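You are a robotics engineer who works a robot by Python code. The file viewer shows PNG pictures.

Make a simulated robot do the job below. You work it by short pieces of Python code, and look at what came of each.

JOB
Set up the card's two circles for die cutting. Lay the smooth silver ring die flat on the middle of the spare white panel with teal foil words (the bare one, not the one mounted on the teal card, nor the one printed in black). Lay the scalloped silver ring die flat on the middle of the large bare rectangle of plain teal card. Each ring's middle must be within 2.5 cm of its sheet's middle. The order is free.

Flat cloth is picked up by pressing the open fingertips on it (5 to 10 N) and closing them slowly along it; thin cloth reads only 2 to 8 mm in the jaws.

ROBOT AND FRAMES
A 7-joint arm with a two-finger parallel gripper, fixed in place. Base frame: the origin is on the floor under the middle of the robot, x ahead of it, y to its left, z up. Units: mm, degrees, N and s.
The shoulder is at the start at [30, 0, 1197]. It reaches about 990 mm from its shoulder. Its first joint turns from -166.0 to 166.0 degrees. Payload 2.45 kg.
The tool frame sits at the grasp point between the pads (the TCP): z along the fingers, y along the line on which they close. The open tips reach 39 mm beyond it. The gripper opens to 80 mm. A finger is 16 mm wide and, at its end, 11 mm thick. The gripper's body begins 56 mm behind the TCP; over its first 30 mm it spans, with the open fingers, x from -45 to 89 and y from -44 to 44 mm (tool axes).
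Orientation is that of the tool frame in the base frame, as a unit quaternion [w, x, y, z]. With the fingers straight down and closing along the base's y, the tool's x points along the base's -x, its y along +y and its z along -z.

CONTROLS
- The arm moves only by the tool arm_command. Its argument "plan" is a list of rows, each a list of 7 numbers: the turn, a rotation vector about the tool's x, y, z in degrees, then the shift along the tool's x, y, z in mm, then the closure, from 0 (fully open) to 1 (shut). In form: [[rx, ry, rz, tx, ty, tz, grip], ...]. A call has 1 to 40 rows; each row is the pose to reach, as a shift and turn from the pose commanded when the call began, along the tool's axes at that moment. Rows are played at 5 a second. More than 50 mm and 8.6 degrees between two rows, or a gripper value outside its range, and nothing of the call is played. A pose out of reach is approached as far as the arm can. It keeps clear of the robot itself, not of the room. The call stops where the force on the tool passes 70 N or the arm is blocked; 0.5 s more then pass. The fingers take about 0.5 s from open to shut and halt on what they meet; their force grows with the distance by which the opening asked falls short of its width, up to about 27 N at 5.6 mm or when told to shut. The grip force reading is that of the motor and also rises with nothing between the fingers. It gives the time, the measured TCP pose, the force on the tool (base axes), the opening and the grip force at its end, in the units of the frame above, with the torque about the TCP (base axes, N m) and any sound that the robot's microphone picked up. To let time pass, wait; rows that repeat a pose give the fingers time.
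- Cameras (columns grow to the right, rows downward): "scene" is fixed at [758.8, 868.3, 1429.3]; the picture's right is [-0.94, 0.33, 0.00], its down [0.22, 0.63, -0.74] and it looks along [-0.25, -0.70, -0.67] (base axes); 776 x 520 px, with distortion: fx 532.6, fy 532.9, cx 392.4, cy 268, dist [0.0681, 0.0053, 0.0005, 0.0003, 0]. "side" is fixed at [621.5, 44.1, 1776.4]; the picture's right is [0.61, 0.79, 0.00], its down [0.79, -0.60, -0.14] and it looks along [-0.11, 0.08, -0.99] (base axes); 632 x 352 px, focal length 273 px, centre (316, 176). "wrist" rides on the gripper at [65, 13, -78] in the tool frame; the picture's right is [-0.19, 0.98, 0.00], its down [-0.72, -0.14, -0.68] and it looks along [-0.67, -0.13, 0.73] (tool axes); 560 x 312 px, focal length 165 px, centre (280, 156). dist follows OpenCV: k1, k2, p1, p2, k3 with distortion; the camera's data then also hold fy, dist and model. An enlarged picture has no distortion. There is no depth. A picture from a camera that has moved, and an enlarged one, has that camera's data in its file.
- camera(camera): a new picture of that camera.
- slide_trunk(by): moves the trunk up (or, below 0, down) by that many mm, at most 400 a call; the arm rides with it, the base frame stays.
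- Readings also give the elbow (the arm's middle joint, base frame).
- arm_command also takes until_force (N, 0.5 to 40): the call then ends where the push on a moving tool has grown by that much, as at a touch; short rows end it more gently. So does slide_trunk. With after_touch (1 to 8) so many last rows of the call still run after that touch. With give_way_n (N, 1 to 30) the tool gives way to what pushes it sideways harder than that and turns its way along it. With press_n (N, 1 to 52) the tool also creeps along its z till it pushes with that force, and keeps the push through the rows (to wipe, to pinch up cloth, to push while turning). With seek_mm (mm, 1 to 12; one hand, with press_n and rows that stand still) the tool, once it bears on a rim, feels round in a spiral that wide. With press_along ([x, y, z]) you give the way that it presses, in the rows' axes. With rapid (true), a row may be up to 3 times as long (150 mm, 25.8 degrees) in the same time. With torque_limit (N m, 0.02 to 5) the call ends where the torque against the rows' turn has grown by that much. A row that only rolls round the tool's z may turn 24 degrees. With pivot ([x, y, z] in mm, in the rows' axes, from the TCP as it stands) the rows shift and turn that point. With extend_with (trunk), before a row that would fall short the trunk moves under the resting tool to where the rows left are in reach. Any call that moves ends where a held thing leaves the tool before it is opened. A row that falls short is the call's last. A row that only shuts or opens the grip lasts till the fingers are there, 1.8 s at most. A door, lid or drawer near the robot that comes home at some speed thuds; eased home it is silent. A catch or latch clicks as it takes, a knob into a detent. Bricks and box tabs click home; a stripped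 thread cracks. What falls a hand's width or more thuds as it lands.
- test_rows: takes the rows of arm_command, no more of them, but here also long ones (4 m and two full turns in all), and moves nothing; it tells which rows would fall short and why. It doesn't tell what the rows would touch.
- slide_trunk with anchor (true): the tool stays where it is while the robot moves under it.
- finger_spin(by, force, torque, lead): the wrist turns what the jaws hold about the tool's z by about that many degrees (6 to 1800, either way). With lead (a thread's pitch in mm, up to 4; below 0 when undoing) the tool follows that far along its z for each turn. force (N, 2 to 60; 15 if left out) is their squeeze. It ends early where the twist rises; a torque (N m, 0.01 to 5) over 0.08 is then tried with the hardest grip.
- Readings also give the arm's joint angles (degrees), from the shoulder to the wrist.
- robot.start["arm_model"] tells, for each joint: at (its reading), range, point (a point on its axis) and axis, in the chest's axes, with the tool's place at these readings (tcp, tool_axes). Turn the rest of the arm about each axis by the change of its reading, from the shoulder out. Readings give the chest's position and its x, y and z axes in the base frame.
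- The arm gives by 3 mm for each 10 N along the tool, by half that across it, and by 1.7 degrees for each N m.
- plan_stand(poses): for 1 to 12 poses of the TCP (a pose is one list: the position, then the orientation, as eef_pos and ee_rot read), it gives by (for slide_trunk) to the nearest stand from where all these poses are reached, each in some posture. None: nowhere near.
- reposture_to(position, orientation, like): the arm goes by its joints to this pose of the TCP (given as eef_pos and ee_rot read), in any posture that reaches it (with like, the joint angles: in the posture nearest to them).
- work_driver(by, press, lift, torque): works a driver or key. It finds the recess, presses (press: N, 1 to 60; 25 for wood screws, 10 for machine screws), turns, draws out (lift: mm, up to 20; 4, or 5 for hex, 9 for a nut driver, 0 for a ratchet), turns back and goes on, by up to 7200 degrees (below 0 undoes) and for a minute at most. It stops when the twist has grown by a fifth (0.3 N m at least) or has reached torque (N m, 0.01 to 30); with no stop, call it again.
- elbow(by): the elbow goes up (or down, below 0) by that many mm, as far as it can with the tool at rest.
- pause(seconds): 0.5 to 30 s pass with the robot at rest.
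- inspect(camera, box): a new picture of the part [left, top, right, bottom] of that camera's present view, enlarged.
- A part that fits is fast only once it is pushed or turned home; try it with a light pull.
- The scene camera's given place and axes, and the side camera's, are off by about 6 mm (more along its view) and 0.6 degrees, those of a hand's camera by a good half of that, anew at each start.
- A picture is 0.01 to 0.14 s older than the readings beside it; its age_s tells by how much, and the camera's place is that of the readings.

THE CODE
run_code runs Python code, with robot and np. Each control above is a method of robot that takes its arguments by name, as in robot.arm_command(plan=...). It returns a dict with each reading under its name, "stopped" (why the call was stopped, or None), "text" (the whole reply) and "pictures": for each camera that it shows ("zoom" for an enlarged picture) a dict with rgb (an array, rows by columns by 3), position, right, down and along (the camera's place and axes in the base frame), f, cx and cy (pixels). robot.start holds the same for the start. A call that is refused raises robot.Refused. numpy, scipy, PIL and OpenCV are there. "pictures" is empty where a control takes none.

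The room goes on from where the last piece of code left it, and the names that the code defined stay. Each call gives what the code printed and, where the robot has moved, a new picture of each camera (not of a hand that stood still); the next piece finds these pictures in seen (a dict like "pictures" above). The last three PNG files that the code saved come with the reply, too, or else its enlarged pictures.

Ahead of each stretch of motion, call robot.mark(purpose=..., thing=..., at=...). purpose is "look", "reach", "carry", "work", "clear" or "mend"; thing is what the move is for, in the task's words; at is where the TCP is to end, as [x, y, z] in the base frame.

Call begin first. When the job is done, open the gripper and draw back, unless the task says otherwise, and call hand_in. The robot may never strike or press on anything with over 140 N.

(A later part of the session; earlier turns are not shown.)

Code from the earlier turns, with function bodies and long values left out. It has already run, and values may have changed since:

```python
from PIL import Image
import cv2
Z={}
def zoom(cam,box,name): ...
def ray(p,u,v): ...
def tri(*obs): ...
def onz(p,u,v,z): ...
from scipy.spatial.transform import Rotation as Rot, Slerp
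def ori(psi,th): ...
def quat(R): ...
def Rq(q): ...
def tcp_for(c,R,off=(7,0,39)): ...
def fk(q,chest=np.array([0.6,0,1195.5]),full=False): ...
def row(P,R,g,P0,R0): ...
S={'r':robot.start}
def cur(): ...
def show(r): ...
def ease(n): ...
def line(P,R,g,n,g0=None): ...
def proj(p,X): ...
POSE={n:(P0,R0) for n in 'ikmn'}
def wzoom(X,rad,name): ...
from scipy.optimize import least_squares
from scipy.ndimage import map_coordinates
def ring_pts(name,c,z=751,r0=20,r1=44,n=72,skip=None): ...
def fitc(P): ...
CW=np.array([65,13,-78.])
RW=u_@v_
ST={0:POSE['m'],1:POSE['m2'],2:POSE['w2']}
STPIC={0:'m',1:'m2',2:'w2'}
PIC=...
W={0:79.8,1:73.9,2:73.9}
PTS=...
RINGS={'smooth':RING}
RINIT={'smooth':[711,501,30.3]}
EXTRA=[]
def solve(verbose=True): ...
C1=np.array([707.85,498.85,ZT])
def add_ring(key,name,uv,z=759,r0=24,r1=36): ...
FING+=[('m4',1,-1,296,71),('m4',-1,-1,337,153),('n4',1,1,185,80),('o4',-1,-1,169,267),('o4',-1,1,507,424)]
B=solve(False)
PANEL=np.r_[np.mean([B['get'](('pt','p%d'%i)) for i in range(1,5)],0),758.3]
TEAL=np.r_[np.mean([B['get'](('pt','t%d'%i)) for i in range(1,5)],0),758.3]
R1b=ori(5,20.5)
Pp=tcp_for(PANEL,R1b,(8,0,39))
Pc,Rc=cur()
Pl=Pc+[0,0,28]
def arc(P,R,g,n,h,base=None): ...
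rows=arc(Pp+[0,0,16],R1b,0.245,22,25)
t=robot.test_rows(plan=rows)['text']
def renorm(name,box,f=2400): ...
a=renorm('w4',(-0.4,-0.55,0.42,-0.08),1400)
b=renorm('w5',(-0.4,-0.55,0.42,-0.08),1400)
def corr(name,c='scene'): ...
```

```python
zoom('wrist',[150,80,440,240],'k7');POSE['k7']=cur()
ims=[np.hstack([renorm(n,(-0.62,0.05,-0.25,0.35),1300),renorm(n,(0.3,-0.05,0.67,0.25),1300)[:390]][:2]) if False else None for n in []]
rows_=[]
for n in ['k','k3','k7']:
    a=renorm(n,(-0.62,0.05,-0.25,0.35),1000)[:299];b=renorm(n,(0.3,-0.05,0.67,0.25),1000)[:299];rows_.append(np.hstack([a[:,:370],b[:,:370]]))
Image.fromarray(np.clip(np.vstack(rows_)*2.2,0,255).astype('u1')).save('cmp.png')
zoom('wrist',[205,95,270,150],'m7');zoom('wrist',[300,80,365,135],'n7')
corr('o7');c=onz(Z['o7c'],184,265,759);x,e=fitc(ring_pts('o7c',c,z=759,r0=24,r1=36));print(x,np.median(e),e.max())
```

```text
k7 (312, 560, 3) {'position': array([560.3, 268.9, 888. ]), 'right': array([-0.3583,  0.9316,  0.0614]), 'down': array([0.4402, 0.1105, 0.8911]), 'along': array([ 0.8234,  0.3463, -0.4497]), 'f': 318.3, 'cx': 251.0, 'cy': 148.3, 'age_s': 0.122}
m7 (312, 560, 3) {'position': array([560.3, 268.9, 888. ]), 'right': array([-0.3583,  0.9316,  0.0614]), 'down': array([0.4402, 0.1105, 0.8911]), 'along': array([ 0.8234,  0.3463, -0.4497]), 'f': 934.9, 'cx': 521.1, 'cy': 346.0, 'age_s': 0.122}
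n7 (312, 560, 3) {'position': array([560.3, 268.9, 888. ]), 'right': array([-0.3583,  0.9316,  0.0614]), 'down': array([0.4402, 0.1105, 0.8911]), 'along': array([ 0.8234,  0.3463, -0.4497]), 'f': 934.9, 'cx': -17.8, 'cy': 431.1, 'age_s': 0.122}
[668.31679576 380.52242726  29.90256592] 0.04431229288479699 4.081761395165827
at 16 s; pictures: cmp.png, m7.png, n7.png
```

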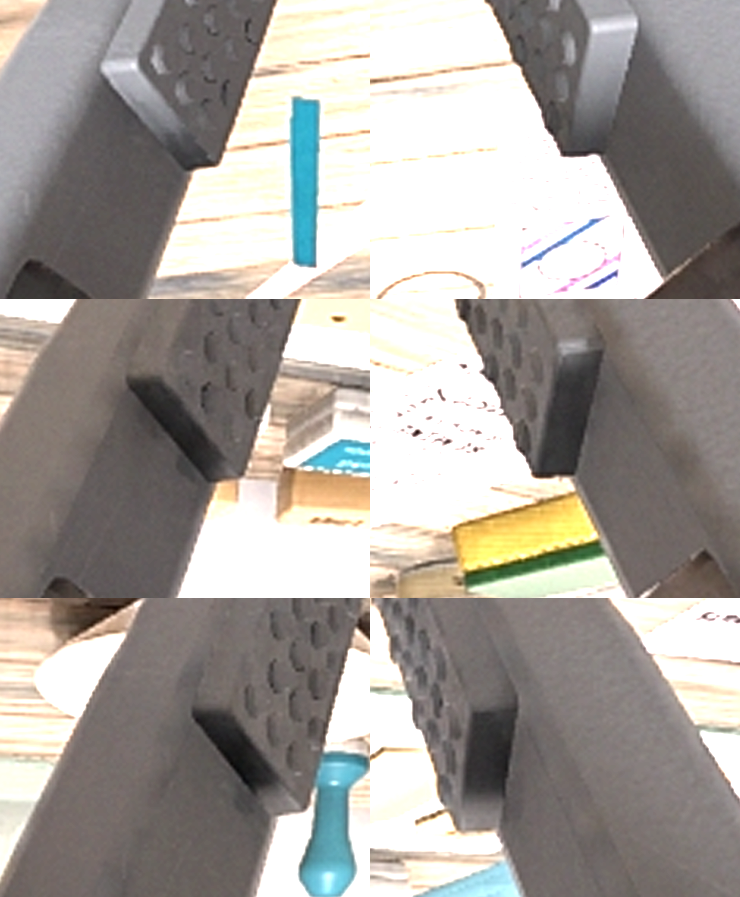

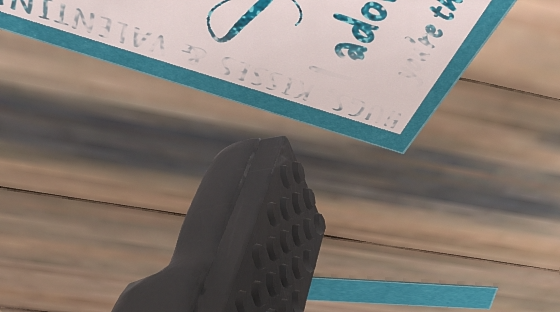

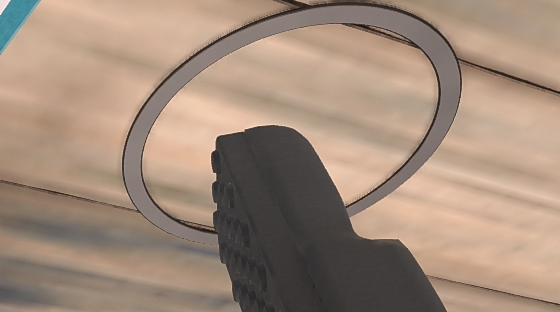

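```python
d=B['get']('wrist');cw=CW+d[:3];Aw=Rot.from_rotvec(np.radians(d[3:])).as_matrix()@RW
def onx(un,vn,x):
    r=Aw@[un,vn,1];return cw+r*(x-cw[0])/r[0]
for w,l,r in [(79.8,(218,164),(192,155)),(73.9,(243,178),(163,177)),(58.8,(307,213),(88,232))]:
    a=onx(-0.62+l[0]/1000,0.05+l[1]/1000,-7.2);b=onx(0.3+r[0]/1000,-0.05+r[1]/1000,-7.2);print(w,a.round(2),b.round(2),(b[1]-a[1]).round(2))
for w,ln,l,rn,r in [(79.8,'m',(277,68),'n',(207,70)),(73.9,'m3',(296,71),'n3',(185,80)),(63.5,'m5',(273,133),'n5',(227,128)),(58.8,'m7',(286,135),'n7',(216,137))]:
    f=lambda n,uv:onx((uv[0]-Z[n]['cx'])/Z[n]['f'],(uv[1]-Z[n]['cy'])/Z[n]['f'],7.2)
    a,b=f(ln,l),f(rn,r);print(w,a.round(2),b.round(2),(b[1]-a[1]).round(2))
```

```text
79.8 [ -7.2  -40.8  -19.77] [ -7.2   40.49 -19.72] 81.29
73.9 [ -7.2  -37.68 -21.75] [ -7.2   37.5  -21.65] 75.18
58.8 [ -7.2  -30.22 -26.39] [ -7.2   30.15 -26.24] 60.38
79.8 [  7.2  -41.32  39.86] [ 7.2  41.04 40.01] 82.36
73.9 [  7.2  -38.1   37.97] [ 7.2  37.94 38.38] 76.04
63.5 [  7.2  -32.61  34.75] [ 7.2  31.99 35.23] 64.6
58.8 [  7.2  -30.56  33.56] [ 7.2  30.31 33.42] 60.87
at 16 s; pictures: none, as the robot has not moved
```

```python
import inspect as _i
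KR=0.315
def tipz(w): return 39-KR*(80-w)
def solve(verbose=True):
    names=[('scene',6),('side',6),('wrist',6),('z',1),('fing',3)]+[(('st',k),9) for k in ST]+[(('pt',k),2) for k in PTS]+[(('ring',k),3) for k in RINGS]
    idx={};n=0
    for k,m in names: idx[k]=slice(n,n+m);n+=m
    x0=np.zeros(n);x0[idx['z']]=757;x0[idx['fing']]=[7.5,0.5,39]
    for k in PTS: x0[idx[('pt',k)]]=onz(Z[PTS[k][0][0]],*PTS[k][0][1:],755)[:2]
    for k in RINGS: x0[idx[('ring',k)]]=RINIT[k]
    def st(x,k):
        d=x[idx[('st',k)]];return ST[k][0]+d[:3],Rot.from_rotvec(np.radians(d[3:6])).as_matrix()@ST[k][1]
    def cam(x,name):
        c,k=PIC[name];p=dict(Z[name]);d=x[idx[c]]
        if c=='wrist':
            dR=Rot.from_rotvec(np.radians(d[3:]+x[idx[('st',k)]][6:])).as_matrix()
            P,R=st(x,k);p['position']=P+R@(CW+d[:3]);A=R@dR@RW
        else:
            dR=Rot.from_rotvec(np.radians(d[3:])).as_matrix()
            p['position']=p['position']+d[:3];A=dR@np.c_[p['right'],p['down'],p['along']]
        p['right'],p['down'],p['along']=A.T;return p
    def res(x,pr=False):
        o=[];z=x[idx['z']][0];fg=x[idx['fing']]
        C={n:cam(x,n) for n in PIC}
        o+=list(x[idx['scene']]/[6,6,6,.5,.5,.5])+list(x[idx['side']]/[6,6,9,.5,.5,.5])+list(x[idx['wrist']]/[3.5,3.5,3.5,.3,.3,.3])
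        o+=list((fg-[7.5,0.5,39])/[.7,.5,.4])
        for k in ST:
            o+=list(x[idx[('st',k)]]/[.6,.6,.6,.1,.1,.1,.05,.05,.05])
            P,R=st(x,k);p=Z[STPIC[k]]
            o+=list((P+R@CW-p['position'])/0.8)+list(np.degrees(Rot.from_matrix(R@RW@np.c_[p['right'],p['down'],p['along']].T).as_rotvec())/0.1)
        for n,sx,sy,u,v in FING:
            k=PIC[n][1];P,R=st(x,k);e=proj(C[n],P+R@[sx*fg[0],sy*(W[k]/2+fg[1]),fg[2]-KR*(80-W[k])])-[u,v];o+=list(e/2)
            if pr and abs(e).max()>2:print(n,sx,sy,e.round(1))
        for k in PTS:
            for n,u,v in PTS[k]:
                e=proj(C[n],[*x[idx[('pt',k)]],z+0.5])-[u,v];o+=list(e/1.2)
                if pr and abs(e).max()>1.5:print(k,n,e.round(1))
        for k in RINGS:
            c=x[idx[('ring',k)]]
            for n,uv in RINGS[k].items():
                p=C[n];d=p['along']+np.outer((uv[:,0]-p['cx'])/p['f'],p['right'])+np.outer((uv[:,1]-p['cy'])/p['f'],p['down'])
                X=p['position']+d*((z+1.2-p['position'][2])/d[:,2:3]);e=np.hypot(X[:,0]-c[0],X[:,1]-c[1])-c[2];o+=list(e/0.6)
        for f in EXTRA:o+=list(f(x,idx,st))
        return np.array(o)
    s=least_squares(res,x0,loss='soft_l1');x=s.x
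    res(x,True)
    sd=np.sqrt(np.diag(np.linalg.inv(s.jac.T@s.jac)))
    for k in idx:
        if verbose or k[0]!='pt':print(k,x[idx[k]].round(2),sd[idx[k]].round(2))
    return dict(x=x,idx=idx,st=lambda k:st(x,k),cam=lambda n:cam(x,n),get=lambda k:x[idx[k]])
ST[4]=POSE['w7'];STPIC[4]='w7';W[4]=58.8
PIC.update({n:('wrist',4) for n in ['w7','m7','n7']})
FING+=[('m7',1,-1,286,135),('m7',-1,-1,326,222),('n7',1,1,216,137)]
PTS['cardB'].append(('m7',404,154))
RINGS['s2']={};RINIT['s2']=[668,380,30]
add_ring('s2','o7',(184,265));add_ring('s2','w7',(270,152))
B=solve()
P,R=B['st'](3);print('touch corner',P+R@[7.2,0,B['get']('fing')[2]-KR*6.1])
```

```text
o7 [675.6  388.84  29.99] 0.07 71
w7 [664.96 381.19  29.85] 0.06 60
m 1 -1 [ 3.1 -1. ]
n 1 1 [-2.1 -0.3]
m2 -1 -1 [-1.  2.]
o 1 -1 [-4.   0.4]
o2 1 -1 [-2.6  0.7]
m4 -1 -1 [-1.4  2. ]
m7 -1 -1 [-2.3  0.4]
t2 b [-1.2 -1.8]
scene [ -3.18 -11.64  -2.92   0.02   0.28  -0.26] [1.35 1.15 1.37 0.09 0.09 0.1 ]
side [-0.76  1.84  1.52  0.11 -0.09 -0.33] [4.56 3.59 2.94 0.2  0.25 0.11]
wrist [-1.31 -1.11  1.4  -0.07 -0.08 -0.07] [0.26 0.3  0.5  0.11 0.1  0.1 ]
z [759.23] [0.55]
fing [ 7.13  0.96 39.02] [0.1  0.11 0.4 ]
('st', 0) [ 0.26  0.82 -0.51  0.03 -0.04 -0.06 -0.02  0.01 -0.02] [0.59 0.73 0.53 0.07 0.08 0.09 0.05 0.04 0.05]
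('st', 1) [-0.1   0.25 -0.22 -0.06  0.03 -0.    0.01  0.    0.  ] [0.44 0.45 0.43 0.07 0.07 0.07 0.04 0.04 0.05]
('st', 2) [ 0.86 -0.01 -0.72 -0.01 -0.03  0.03  0.   -0.   -0.  ] [0.41 0.36 0.38 0.07 0.07 0.07 0.04 0.04 0.05]
('st', 3) [-1.28  1.73  0.2   0.02 -0.02 -0.02 -0.01 -0.   -0.01] [0.42 0.39 0.36 0.07 0.07 0.07 0.05 0.04 0.05]
('st', 4) [ 1.54 -0.17 -0.03 -0.07 -0.03 -0.23  0.01 -0.01  0.02] [0.53 0.43 0.42 0.09 0.07 0.09 0.05 0.04 0.05]
('pt', 'scal') [563.83 411.69] [0.48 0.53]
('pt', 'papercorner') [758.44 539.15] [0.64 0.57]
('pt', 'p1') [ 620.42 -125.22] [1.19 1.69]
('pt', 'p2') [ 481.19 -134.43] [1.22 1.75]
('pt', 'p3') [471.67  -2.77] [1.03 1.36]
('pt', 'p4') [611.11   6.68] [0.98 1.25]
('pt', 't1') [ 898.58 -151.91] [1.45 1.8 ]
('pt', 't2') [ 764.27 -139.63] [1.29 1.74]
('pt', 't3') [773.4  -35.63] [1.13 1.38]
('pt', 't4') [907.64 -47.51] [1.3 1.5]
('pt', 'cardA') [581.32 333.76] [0.54 0.54]
('pt', 'cardB') [719.85 310.27] [0.61 0.51]
('pt', 'blk1') [792.98 713.85] [0.94 1.04]
('ring', 'smooth') [707.44 498.51  29.86] [0.43 0.38 0.06]
('ring', 's2') [667.48 380.72  29.82] [0.45 0.39 0.08]
touch corner [707.69522469 499.66110074 760.54069086]
at 16 s; pictures: none, as the robot has not moved
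```

```python
ZT=759.8
PANEL=np.r_[np.mean([B['get'](('pt','p%d'%i)) for i in range(1,5)],0),ZT+0.3]
TEAL=np.r_[np.mean([B['get'](('pt','t%d'%i)) for i in range(1,5)],0),ZT+0.3]
C2=np.r_[B['get'](('ring','s2'))[:2],ZT];R2=ori(30,0)
G=lambda w:float(1-w/80)
Pg=C2+[0,0,tipz(70)]
rows=arc(Pg+[0,0,9],R2,G(70),9,10,base=B['st'](4))
t=robot.test_rows(plan=rows)['text'];print(t);assert 'every row' in t
robot.mark(purpose='mend',thing='smooth silver ring die',at=[float(v) for v in Pg])
show(robot.arm_command(plan=rows));print(Pg,quat(R2))
wzoom(C2,52,'w8')
ST[5]=POSE['w8'];STPIC[5]='w8';W[5]=S['r']['grip_width'];PIC['w8']=('wrist',5)
add_ring('s2','w8',proj(Z['w8'],C2))
B=solve(False)
P,R=B['st'](5);c=np.r_[B['get'](('ring','s2'))[:2],B['get']('z')]
print('ring in tool',R.T@(c-P),R.round(4))
```

```text
every row is in reach
{'stopped': None, 'time_s': 19.7, 'eef_pos': [666.2, 383.0, 805.3], 'ee_rot': [0.001, -0.26, 0.966, 0.0], 'ft_force': [-0.4, 0.3, 0.6], 'torque': [0.0, -0.02, 0.06], 'grip_width': 69.9, 'gripper_force': 0.0, 'joint angles': [-25.0, 68.3, 15.4, 49.8, -16.1, 63.5, 7.9], 'chest position': [0.6, 0.1, 1028.2]}
[667.47601801 380.7161524  795.65      ] [np.float64(0.0), np.float64(-0.2588190451025207), np.float64(0.9659258262890682), np.float64(0.0)]
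w8 (312, 560, 3) {'position': array([602.2, 361.3, 882.8]), 'right': array([-3.247e-01,  9.458e-01, -7.000e-04]), 'down': array([0.6908, 0.2377, 0.6829]), 'along': array([ 0.6461,  0.2213, -0.7305]), 'f': 425.0, 'cx': 290.3, 'cy': 304.3, 'age_s': 0.097}
w8 [667.19 380.15  30.46] 0.04 67
m 1 -1 [ 3.1 -1.1]
n 1 1 [-2.1 -0.2]
m2 -1 -1 [-1.  2.]
o 1 -1 [-3.8  0.4]
o2 1 -1 [-2.5  0.7]
m4 -1 -1 [-1.4  2.1]
m7 -1 -1 [-2.4  0.5]
t2 b [-1.3 -1.7]
scene [ -3.36 -11.41  -2.82  -0.     0.26  -0.24] [1.33 1.15 1.37 0.09 0.09 0.1 ]
side [-0.67  1.85  2.38  0.08 -0.1  -0.31] [4.55 3.59 2.91 0.2  0.25 0.11]
wrist [-1.27 -1.07  1.36 -0.06 -0.09 -0.08] [0.26 0.29 0.49 0.11 0.1  0.1 ]
z [759.25] [0.53]
fing [ 7.14  0.98 39.01] [0.1  0.11 0.39]
('st', 0) [ 0.3   0.64 -0.48  0.03 -0.04 -0.06 -0.02  0.01 -0.02] [0.6  0.7  0.52 0.07 0.08 0.09 0.05 0.04 0.05]
('st', 1) [-0.02  0.18 -0.18 -0.06  0.03 -0.    0.01  0.    0.  ] [0.42 0.43 0.43 0.07 0.07 0.07 0.04 0.04 0.05]
('st', 2) [ 1.01 -0.13 -0.69 -0.01 -0.03  0.03  0.01 -0.   -0.  ] [0.38 0.34 0.37 0.07 0.07 0.07 0.04 0.04 0.05]
('st', 3) [-1.12  1.59  0.22  0.02 -0.02 -0.02 -0.01 -0.01 -0.  ] [0.39 0.37 0.34 0.07 0.07 0.07 0.05 0.04 0.05]
('st', 4) [ 1.74 -0.36 -0.02 -0.07 -0.03 -0.24  0.02 -0.01  0.02] [0.51 0.44 0.39 0.09 0.07 0.09 0.05 0.04 0.05]
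('st', 5) [-0.86  0.31 -0.23  0.   -0.02 -0.02 -0.01  0.   -0.01] [0.42 0.35 0.37 0.07 0.07 0.07 0.05 0.05 0.05]
('ring', 'smooth') [707.6  498.36  29.87] [0.39 0.36 0.06]
('ring', 's2') [667.68 380.49  29.83] [0.4  0.35 0.08]
ring in tool [-0.508308   -3.57814147 45.82842953] [[-8.651e-01 -5.016e-01  2.200e-03]
 [-5.016e-01  8.651e-01  6.000e-04]
 [-2.200e-03 -6.000e-04 -1.000e+00]]
at 20 s; pictures: scene, wrist, side, w8.png
```

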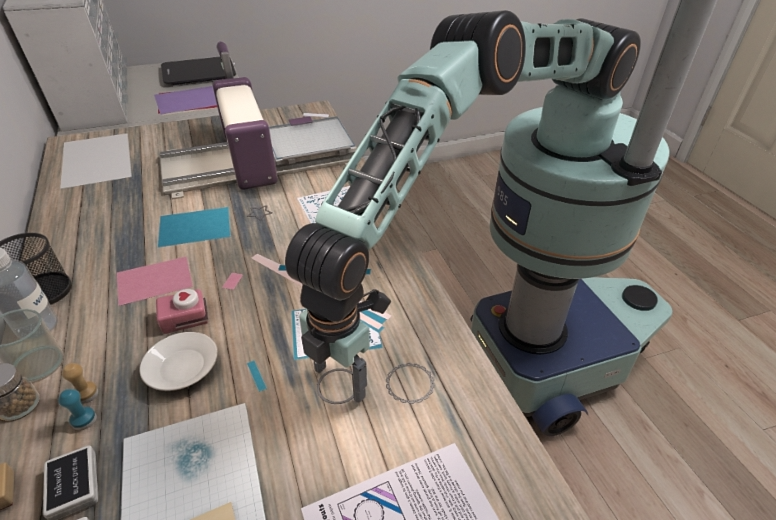

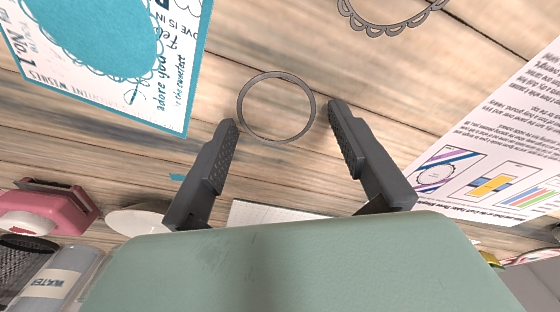

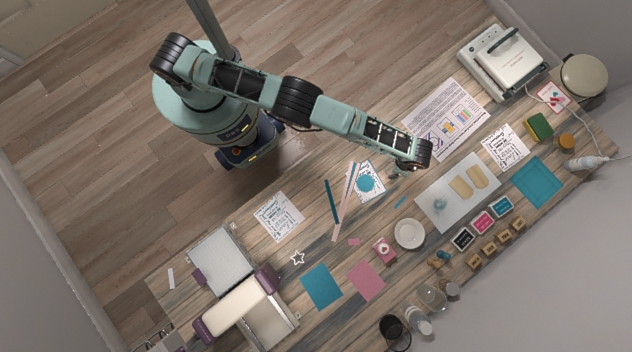

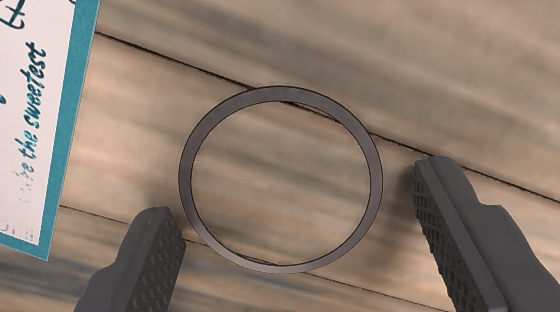

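```python
rows=[[0,0,0,-0.3,-2.2,2,G(70)],[0,0,0,-0.5,-3.6,4.5,G(70)],[0,0,0,-0.5,-3.6,6.8,G(70)]]+[[0,0,0,-0.5,-3.6,float(z),G(70)] for z in np.arange(8,14.5,0.8)]
show(robot.arm_command(plan=rows,until_force=4))
def ring_in_tool(name,c):
    p=corr(name,'wrist');z=c[2]
    x,e=fitc(ring_pts(name+'c',c,z=z,r0=24,r1=36));x,e=fitc(ring_pts(name+'c',x[:2],z=z,r0=x[2]-4,r1=x[2]+4))
    X=p['position']+(np.r_[x[:2],z]-p['position'])*29.85/x[2]
    q=Z[name];Rt=np.c_[q['right'],q['down'],q['along']]@RW.T
    print(name,'ring top centre in tool',(Rt.T@(X-q['position'])+CW).round(2),np.median(e).round(2),'tilt',np.degrees(Rt[2,:2]).round(2))
wzoom(C2,52,'w9');ring_in_tool('w9',C2)
zoom('wrist',[205,95,270,150],'m9');zoom('wrist',[300,80,365,135],'n9')
```

```text
{'stopped': "stopped in row 10: the force on the tool changed by as much as was asked; the commanded pose now lies on the row's line, as far along as the tool got", 'time_s': 22.3, 'eef_pos': [667.0, 379.5, 797.0], 'ee_rot': [0.001, -0.258, 0.966, 0.0], 'ft_force': [0.9, -1.1, 1.2], 'torque': [0.03, -0.01, -0.04], 'grip_width': 69.6, 'gripper_force': 0.1, 'joint angles': [-24.7, 69.3, 15.2, 49.3, -16.0, 63.0, 7.6], 'chest position': [0.2, -0.0, 1028.2]}
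w9 (312, 560, 3) {'position': array([605.6, 358.9, 872.7]), 'right': array([-3.236e-01,  9.462e-01,  7.000e-04]), 'down': array([0.6927, 0.2365, 0.6814]), 'along': array([ 0.6446,  0.221 , -0.7319]), 'f': 398.6, 'cx': 278.8, 'cy': 290.2, 'age_s': 0.101}
w9 ring top centre in tool [ 0.32  0.73 34.96] 0.04 tilt [-0.03  0.04]
m9 (312, 560, 3) {'position': array([605.6, 358.9, 872.7]), 'right': array([-3.236e-01,  9.462e-01,  7.000e-04]), 'down': array([0.6927, 0.2365, 0.6814]), 'along': array([ 0.6446,  0.221 , -0.7319]), 'f': 934.9, 'cx': 521.1, 'cy': 346.0, 'age_s': 0.101}
n9 (312, 560, 3) {'position': array([605.6, 358.9, 872.7]), 'right': array([-3.236e-01,  9.462e-01,  7.000e-04]), 'down': array([0.6927, 0.2365, 0.6814]), 'along': array([ 0.6446,  0.221 , -0.7319]), 'f': 934.9, 'cx': -17.8, 'cy': 431.1, 'age_s': 0.101}
at 22 s; pictures: scene, wrist, side, w9.png, m9.png, n9.png
```

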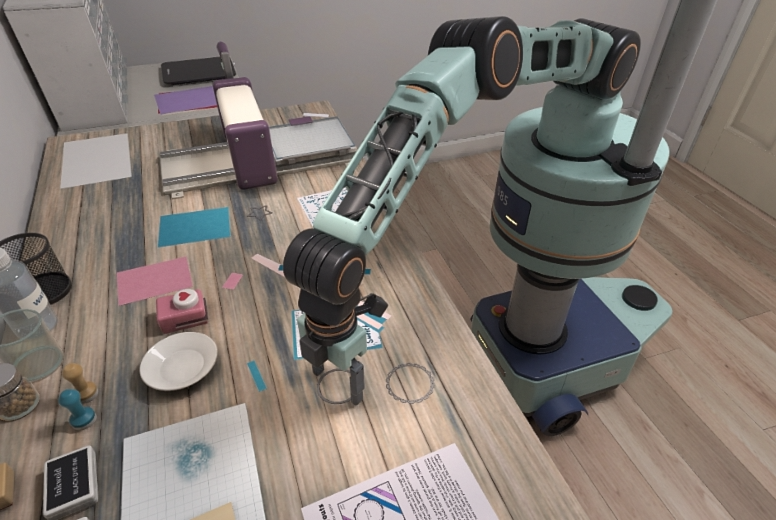

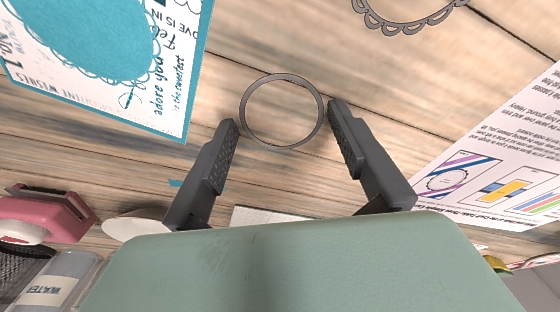

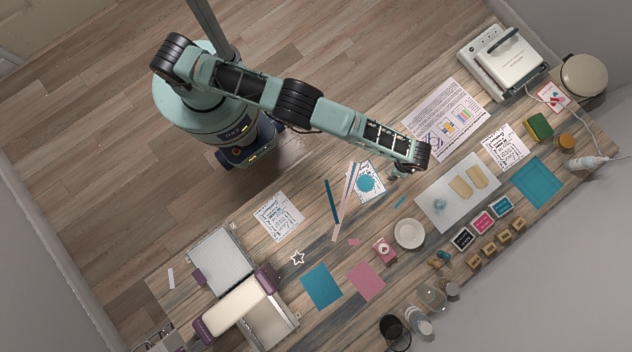

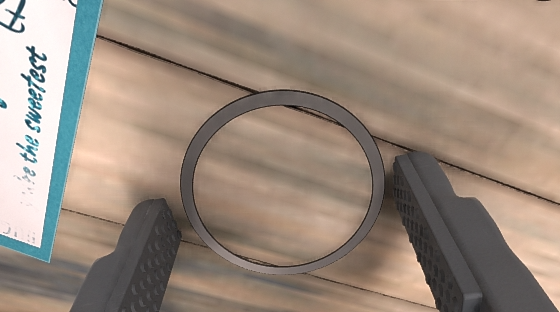

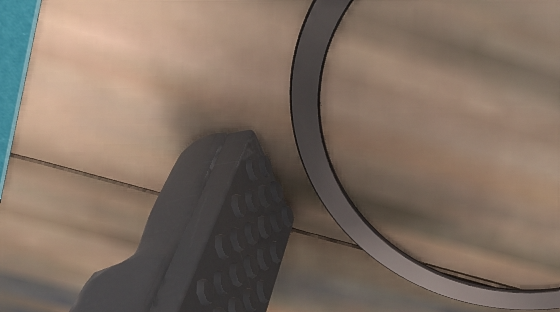

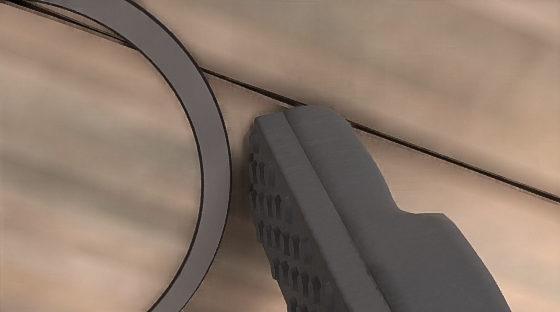

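```python
show(robot.arm_command(plan=[[0,0,0,0,0,0,G(w)] for w in [70,70,66.5,66.5,66.5,63.3,63.3,60.1,60.1]],press_n=9))
wzoom(C2,52,'w10');ring_in_tool('w10',C2);print('tip z',tipz(S['r']['grip_width']))
for n in ['w3','w4','w5']:ring_in_tool(n,C1+[0,0,2 if n!='w5' else 28])
zoom('wrist',[205,95,270,150],'m10');zoom('wrist',[300,80,365,135],'n10')
```

```text
{'stopped': None, 'time_s': 25.0, 'eef_pos': [667.7, 379.1, 794.4], 'ee_rot': [0.0, -0.258, 0.966, 0.0], 'ft_force': [-1.4, -2.7, 9.6], 'torque': [-0.04, 0.09, 0.0], 'grip_width': 63.9, 'gripper_force': 11.1, 'joint angles': [-24.7, 69.5, 15.2, 49.2, -16.0, 62.9, 7.6], 'chest position': [-0.3, -0.3, 1028.3]}
w10 (312, 560, 3) {'position': array([605.8, 358.2, 869.9]), 'right': array([-0.3229,  0.9465, -0.    ]), 'down': array([0.6921, 0.2361, 0.6822]), 'along': array([ 0.6456,  0.2202, -0.7312]), 'f': 392.5, 'cx': 275.2, 'cy': 285.8, 'age_s': 0.108}
w10 ring top centre in tool [-0.43 -0.13 32.66] 0.05 tilt [-0.08 -0.02]
tip z 33.9285
w3 ring top centre in tool [ 8.23 -0.67 36.77] 0.04 tilt [-20.16  -0.13]
w4 ring top centre in tool [ 6.73 -0.09 33.01] 0.06 tilt [-20.31  -0.03]
w5 ring top centre in tool [ 6.64 -0.17 33.34] 0.08 tilt [-2.029e+01 -1.000e-02]
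m10 (312, 560, 3) {'position': array([605.8, 358.2, 869.9]), 'right': array([-0.3229,  0.9465, -0.    ]), 'down': array([0.6921, 0.2361, 0.6822]), 'along': array([ 0.6456,  0.2202, -0.7312]), 'f': 934.9, 'cx': 521.1, 'cy': 346.0, 'age_s': 0.108}
n10 (312, 560, 3) {'position': array([605.8, 358.2, 869.9]), 'right': array([-0.3229,  0.9465, -0.    ]), 'down': array([0.6921, 0.2361, 0.6822]), 'along': array([ 0.6456,  0.2202, -0.7312]), 'f': 934.9, 'cx': -17.8, 'cy': 431.1, 'age_s': 0.108}
at 25 s; pictures: scene, wrist, side, w10.png, m10.png, n10.png
```

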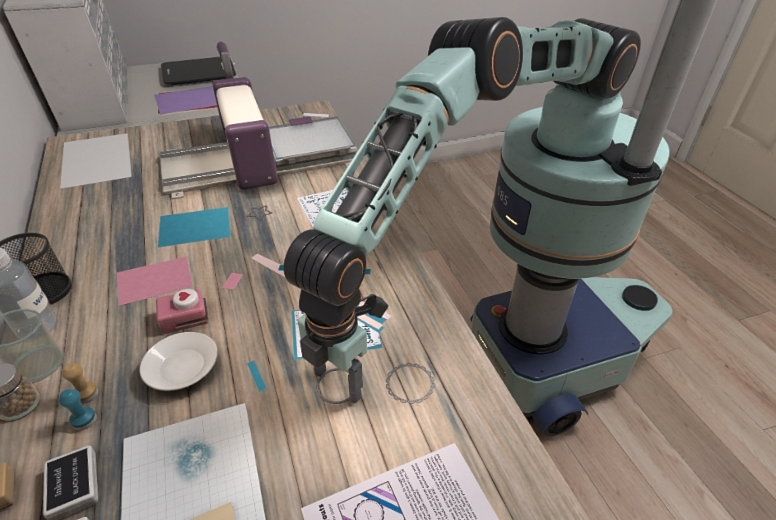

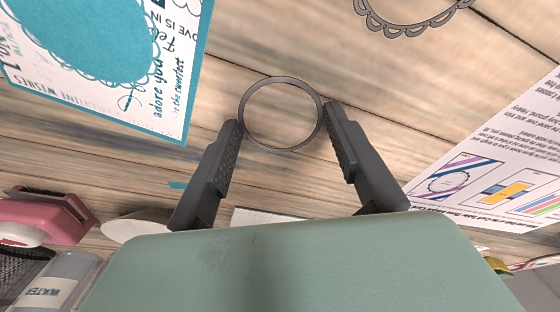

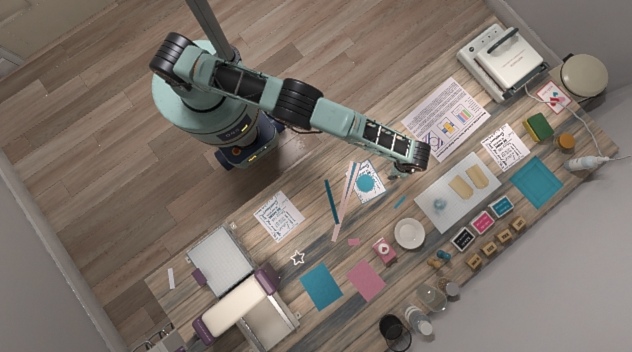

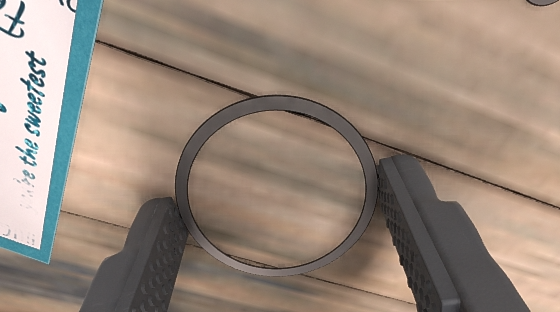

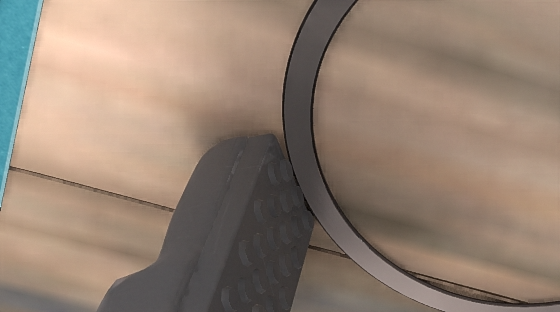

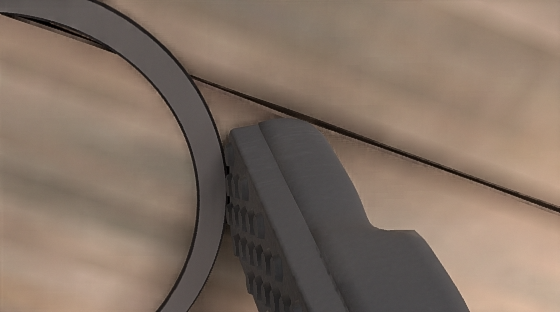

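```python
R2b=ori(5,0);Pp=PANEL+[0,0,tipz(63.9)]
robot.mark(purpose='carry',thing='smooth silver ring die',at=[float(v) for v in Pp])
Pc,Rc=cur()
show(robot.arm_command(plan=line(Pc+[0,0,22],Rc,G(60.1),4)))
wzoom(C2+[0,0,19],52,'w11');ring_in_tool('w11',C2+[0,0,19]);print('tip z',tipz(S['r']['grip_width']))
zoom('scene',[240,240,410,400],'o11')
```

```text
{'stopped': None, 'time_s': 27.1, 'eef_pos': [669.4, 377.0, 813.1], 'ee_rot': [0.0, -0.258, 0.966, 0.0], 'ft_force': [-0.5, 0.5, -0.1], 'torque': [0.04, -0.02, -0.01], 'grip_width': 63.9, 'gripper_force': 11.6, 'joint angles': [-24.5, 67.7, 15.3, 49.9, -15.7, 64.0, 7.4], 'chest position': [0.3, -0.0, 1028.2]}
w11 (312, 560, 3) {'position': array([606.4, 357. , 888.9]), 'right': array([-0.3246,  0.9458,  0.0011]), 'down': array([0.6934, 0.2373, 0.6803]), 'along': array([ 0.6432,  0.2216, -0.7329]), 'f': 395.5, 'cx': 272.8, 'cy': 285.6, 'age_s': 0.121}
w11 ring top centre in tool [-0.48 -0.17 32.96] 0.03 tilt [0.05 0.07]
tip z 33.9285
o11 (519, 776, 3) {'position': array([ 758.8,  868.3, 1429.3]), 'right': array([-0.9426,  0.3341,  0.    ]), 'down': array([ 0.2236,  0.6309, -0.743 ]), 'along': array([-0.2482, -0.7003, -0.6693]), 'f': 1736.7, 'cx': 606.4, 'cy': 91.2, 'age_s': 0.107}
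at 27 s; pictures: scene, wrist, side, w11.png, o11.png
```

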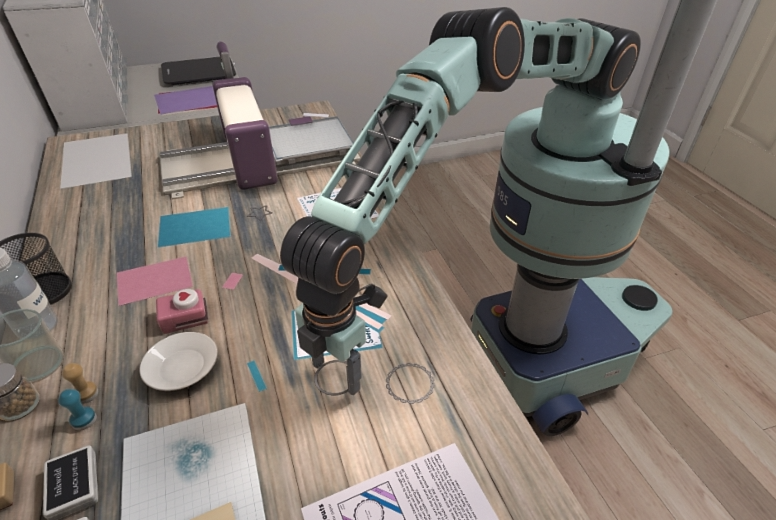

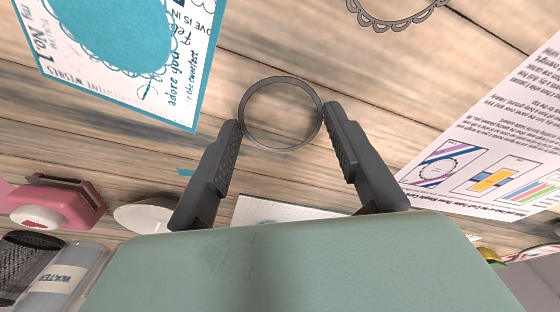

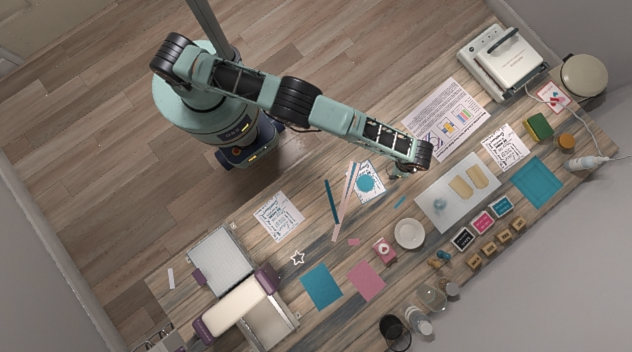

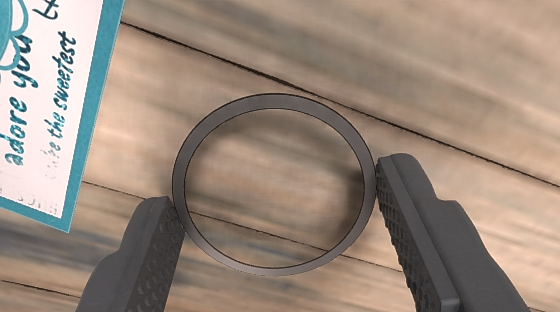

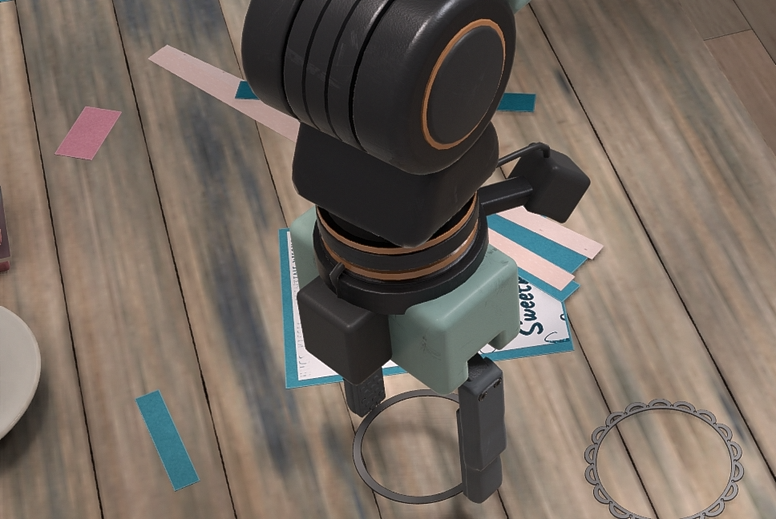

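```python
R2b=ori(25,0)
rows=arc(Pp+[0,0,7],R2b,G(60.1),16,10)
t=robot.test_rows(plan=rows)['text'];print(t);assert 'every row' in t
show(robot.arm_command(plan=rows));print(Pp)
Pc,Rc=cur();c=Pc+Rc@[0,0,33]
wzoom(c,52,'w12');ring_in_tool('w12',c);print('tip z',tipz(S['r']['grip_width']))
zoom('scene',[280,160,400,245],'o12')
```

```text
every row is in reach
{'stopped': None, 'time_s': 30.6, 'eef_pos': [545.0, -63.1, 799.1], 'ee_rot': [0.0, -0.219, 0.976, -0.002], 'ft_force': [0.3, -0.3, 0.2], 'torque': [0.02, 0.03, -0.01], 'grip_width': 63.9, 'gripper_force': 11.8, 'joint angles': [17.9, 42.0, 13.9, 108.8, -18.4, 31.2, -16.9], 'chest position': [0.2, -0.2, 1028.4]}
[546.09494851 -63.93570429 794.0285    ]
w12 (312, 560, 3) {'position': array([480.4, -78.9, 875.6]), 'right': array([-0.2443,  0.9697, -0.0034]), 'down': array([0.709 , 0.1809, 0.6817]), 'along': array([ 0.6616,  0.1642, -0.7317]), 'f': 398.6, 'cx': 282.4, 'cy': 283.0, 'age_s': 0.108}
w12 ring top centre in tool [-0.53 -0.28 33.03] 0.09 tilt [-0.01 -0.2 ]
tip z 33.9285
o12 (519, 776, 3) {'position': array([ 758.8,  868.3, 1429.3]), 'right': array([-0.9426,  0.3341,  0.    ]), 'down': array([ 0.2236,  0.6309, -0.743 ]), 'along': array([-0.2482, -0.7003, -0.6693]), 'f': 3263.7, 'cx': 707.8, 'cy': 659.9, 'age_s': 0.095}
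at 31 s; pictures: scene, wrist, side, w12.png, o12.png
```

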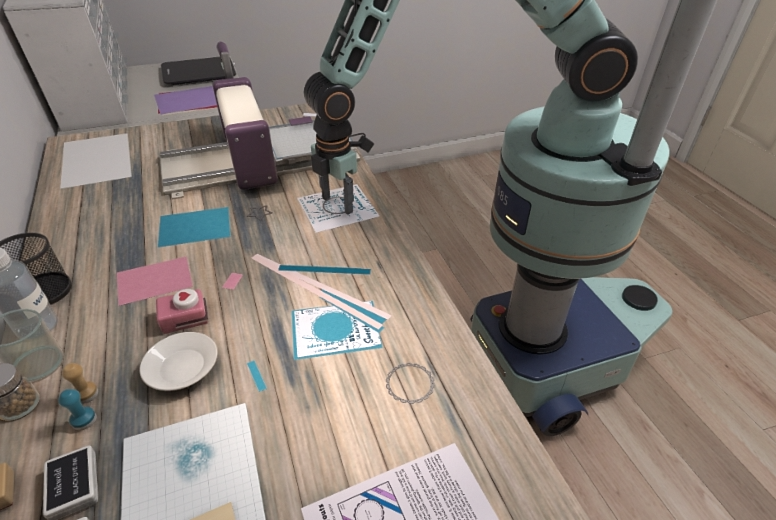

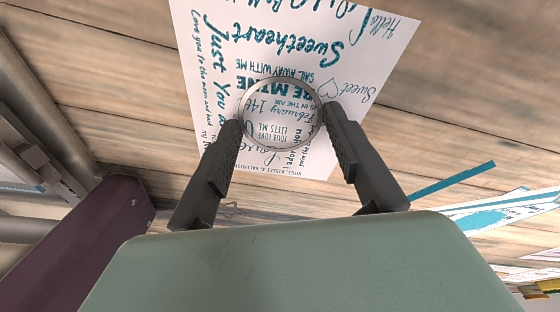

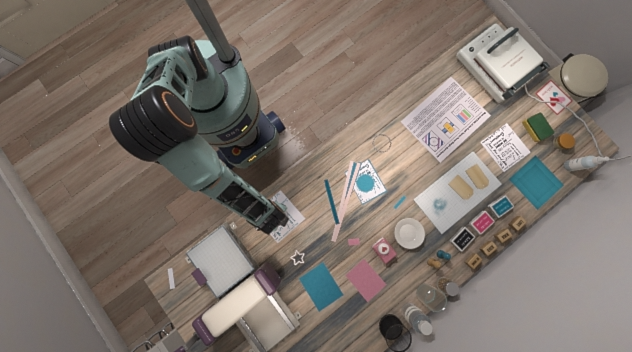

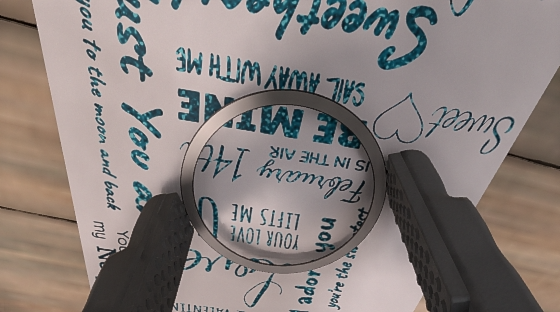

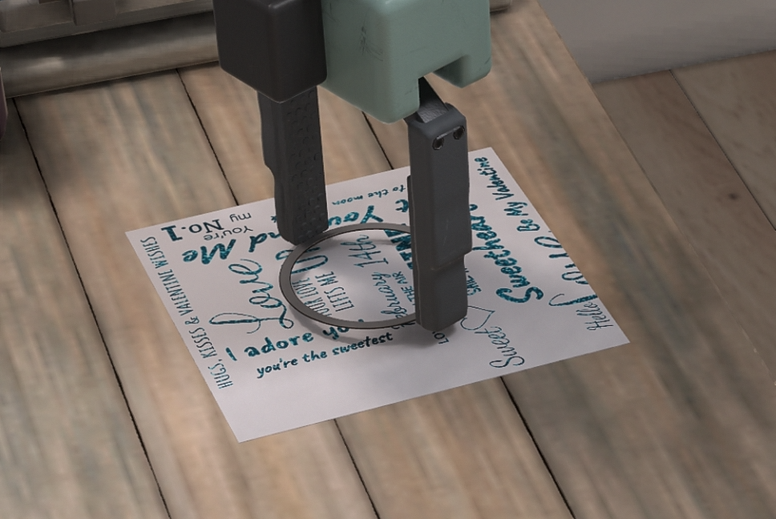

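```python
Pc,Rc=cur();d=Rc.T@(Pp-Pc)
rows=[[0,0,0,float(d[0]),float(d[1]),float(z),G(60.1)] for z in [2,3.5]+list(np.arange(4.3,9.5,0.7))]
show(robot.arm_command(plan=rows,until_force=2))
def topview(p,c,z,half=45,s=8):
    g=np.arange(-half,half,1/s);X,Y=np.meshgrid(c[0]+g,c[1]-g)
    uv=proj(p,np.stack([X,Y,np.full_like(X,z)],-1));return cv2.remap(p['rgb'],uv[...,0].astype('f4'),uv[...,1].astype('f4'),cv2.INTER_CUBIC)
def scal_fit(p,c,z):
    im=p['rgb'].astype(float);lum=im.mean(2);rr=np.arange(32,41,0.05);pts=[]
    for a in np.radians(np.arange(0,360,1.0)):
        X=np.c_[c[0]+rr*np.cos(a),c[1]+rr*np.sin(a),np.full(len(rr),z)];uv=proj(p,X)
        L=map_coordinates(lum,[uv[:,1],uv[:,0]],order=1);bg=np.median(L[-30:]);k=np.where(L<0.72*bg)[0]
        if len(k):pts.append(X[k.max()])
    P=np.array(pts)
    def f(x):
        a=np.arctan2(P[:,1]-x[1],P[:,0]-x[0]);t=(np.degrees(a)-x[3]+10)%20-10
        return np.hypot(P[:,0]-x[0],P[:,1]-x[1])-(x[2]-x[4]*(t/10)**2)
    s=min([least_squares(f,[c[0],c[1],37,ph,2.5],loss='cauchy',f_scale=0.2) for ph in (0,5,10,15)],key=lambda s:s.cost)
    return s.x,np.median(abs(f(s.x)))
cs=B['get'](('pt','scal'))
for n in ['e','o7']:print(n,scal_fit(B['cam'](n),cs,760.2))
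Image.fromarray(topview(B['cam']('e'),cs,760.2)).save('top.png')
```

```text
{'stopped': "stopped in row 5: the force on the tool changed by as much as was asked; the commanded pose now lies on the row's line, as far along as the tool got", 'time_s': 32.1, 'eef_pos': [545.0, -65.8, 794.6], 'ee_rot': [0.0, -0.219, 0.976, -0.002], 'ft_force': [0.3, -0.1, 0.4], 'torque': [0.03, 0.01, -0.02], 'grip_width': 63.9, 'gripper_force': 11.3, 'joint angles': [17.8, 42.6, 13.7, 108.6, -18.5, 30.8, -16.9], 'chest position': [0.2, -0.1, 1028.4]}
e (array([564.27701228, 411.45544284,  37.38783011,  12.12330658,
         2.91822479]), np.float64(0.10803325864251434))
o7 (array([564.28304942, 411.36257687,  37.34521899,  12.11253577,
         2.92436991]), np.float64(0.08765344926579033))
at 32 s; pictures: scene, wrist, side, top.png
```

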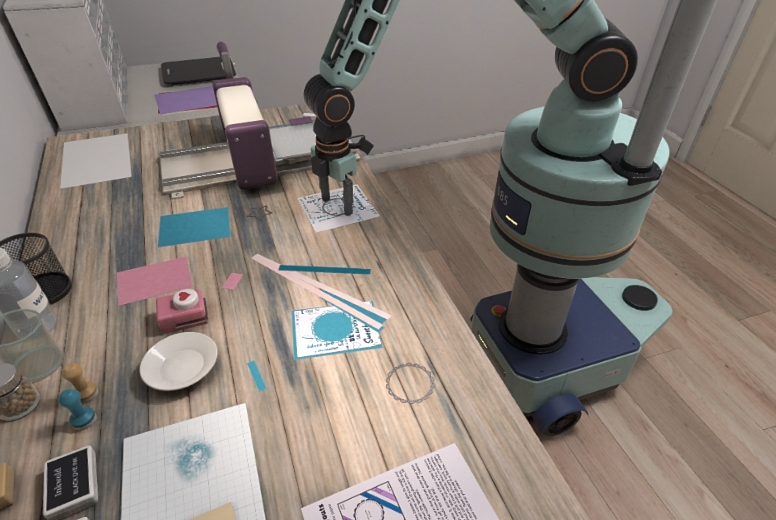

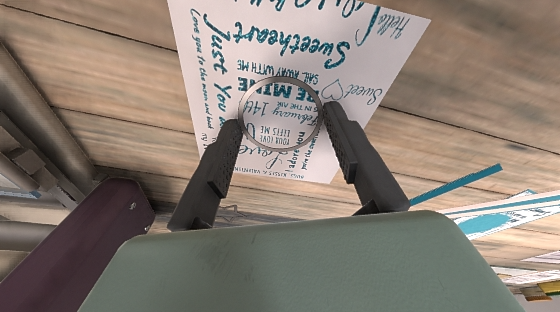

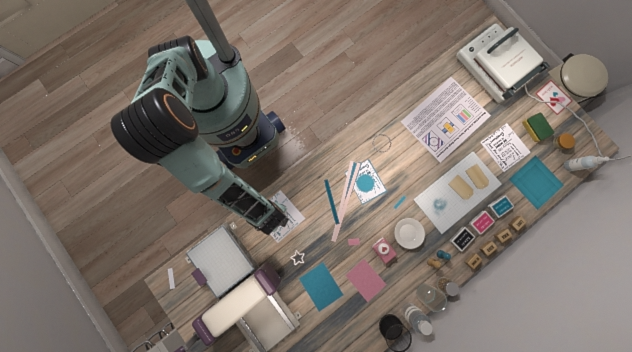

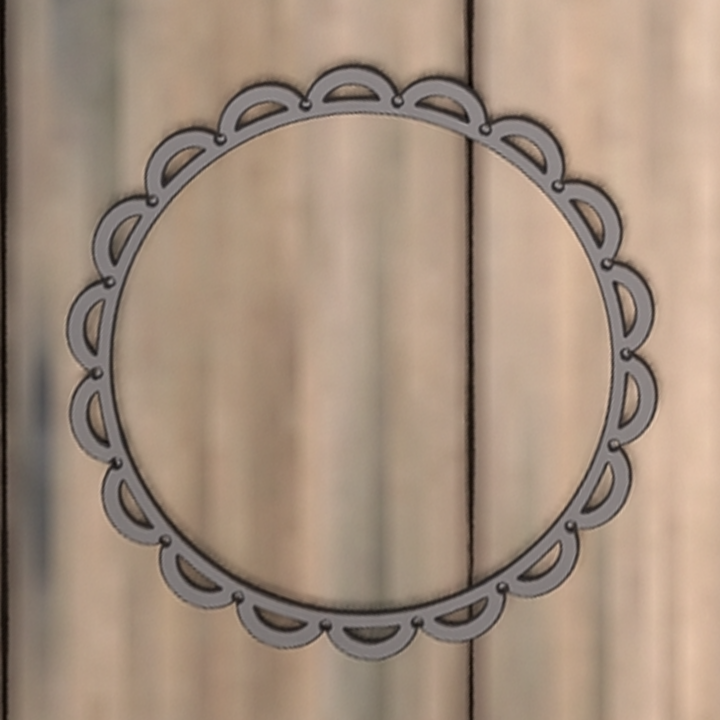

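```python
Pc,Rc=cur()
robot.mark(purpose='clear',thing='smooth silver ring die',at=[float(v) for v in Pc+[0,0,22]])
show(robot.arm_command(plan=[[0,0,0,0,0,z,G(69)] for z in [-0.6,-1.2,-1.8,-3,-11,-22]]))
assert S['r']['stopped'] is None and S['r']['grip_width']>67
C3=np.array([564.3,411.4,ZT]);R3=ori(32.1,0);Pg=C3+[0,0,39]
rows=arc(Pg+[0,0,10],R3,0,17,22)
t=robot.test_rows(plan=rows)['text'];print(t);assert 'every row' in t
robot.mark(purpose='reach',thing='scalloped silver ring die',at=[float(v) for v in Pg])
show(robot.arm_command(plan=rows));print(Pg,quat(R3))
wzoom(C3,56,'w13');p=corr('w13','wrist')
Image.fromarray(topview(p,C3,760.4)).save('top.png')
print(scal_fit(p,C3,760.4))
zoom('scene',[280,160,400,245],'o13')
```

```text
{'stopped': None, 'time_s': 34.9, 'eef_pos': [545.9, -63.5, 818.9], 'ee_rot': [0.0, -0.219, 0.976, -0.002], 'ft_force': [0.0, -0.1, 0.0], 'torque': [0.02, 0.0, 0.01], 'grip_width': 68.5, 'gripper_force': 0.0, 'joint angles': [18.5, 40.1, 14.8, 108.6, -17.6, 33.4, -17.6], 'chest position': [0.1, -0.1, 1028.4]}
every row is in reach
{'stopped': None, 'time_s': 39.4, 'eef_pos': [568.0, 408.2, 808.0], 'ee_rot': [-0.001, -0.276, 0.961, 0.002], 'ft_force': [-0.5, 0.0, 0.2], 'torque': [-0.02, -0.04, -0.01], 'grip_width': 79.6, 'gripper_force': 0.0, 'joint angles': [-28.3, 57.6, 15.8, 72.8, -16.7, 51.9, 15.5], 'chest position': [-0.6, 0.0, 1029.2]}
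[564.3 411.4 798.8] [np.float64(0.0), np.float64(-0.2764761098339808), np.float64(0.9610207909775254), np.float64(0.0)]
w13 (312, 560, 3) {'position': array([506.3, 385.4, 885.5]), 'right': array([-0.3557,  0.9346,  0.0035]), 'down': array([0.6866, 0.2588, 0.6794]), 'along': array([ 0.634 ,  0.2442, -0.7338]), 'f': 375.3, 'cx': 270.9, 'cy': 309.7, 'age_s': 0.11}
(array([564.66284739, 410.38712229,  37.12165952,  11.94491785,
         3.10073919]), np.float64(0.13893083865656308))
o13 (519, 776, 3) {'position': array([ 758.8,  868.3, 1429.3]), 'right': array([-0.9426,  0.3341,  0.    ]), 'down': array([ 0.2236,  0.6309, -0.743 ]), 'along': array([-0.2482, -0.7003, -0.6693]), 'f': 3263.7, 'cx': 707.8, 'cy': 659.9, 'age_s': 0.096}
at 39 s; pictures: scene, wrist, side, w13.png, top.png, o13.png
```

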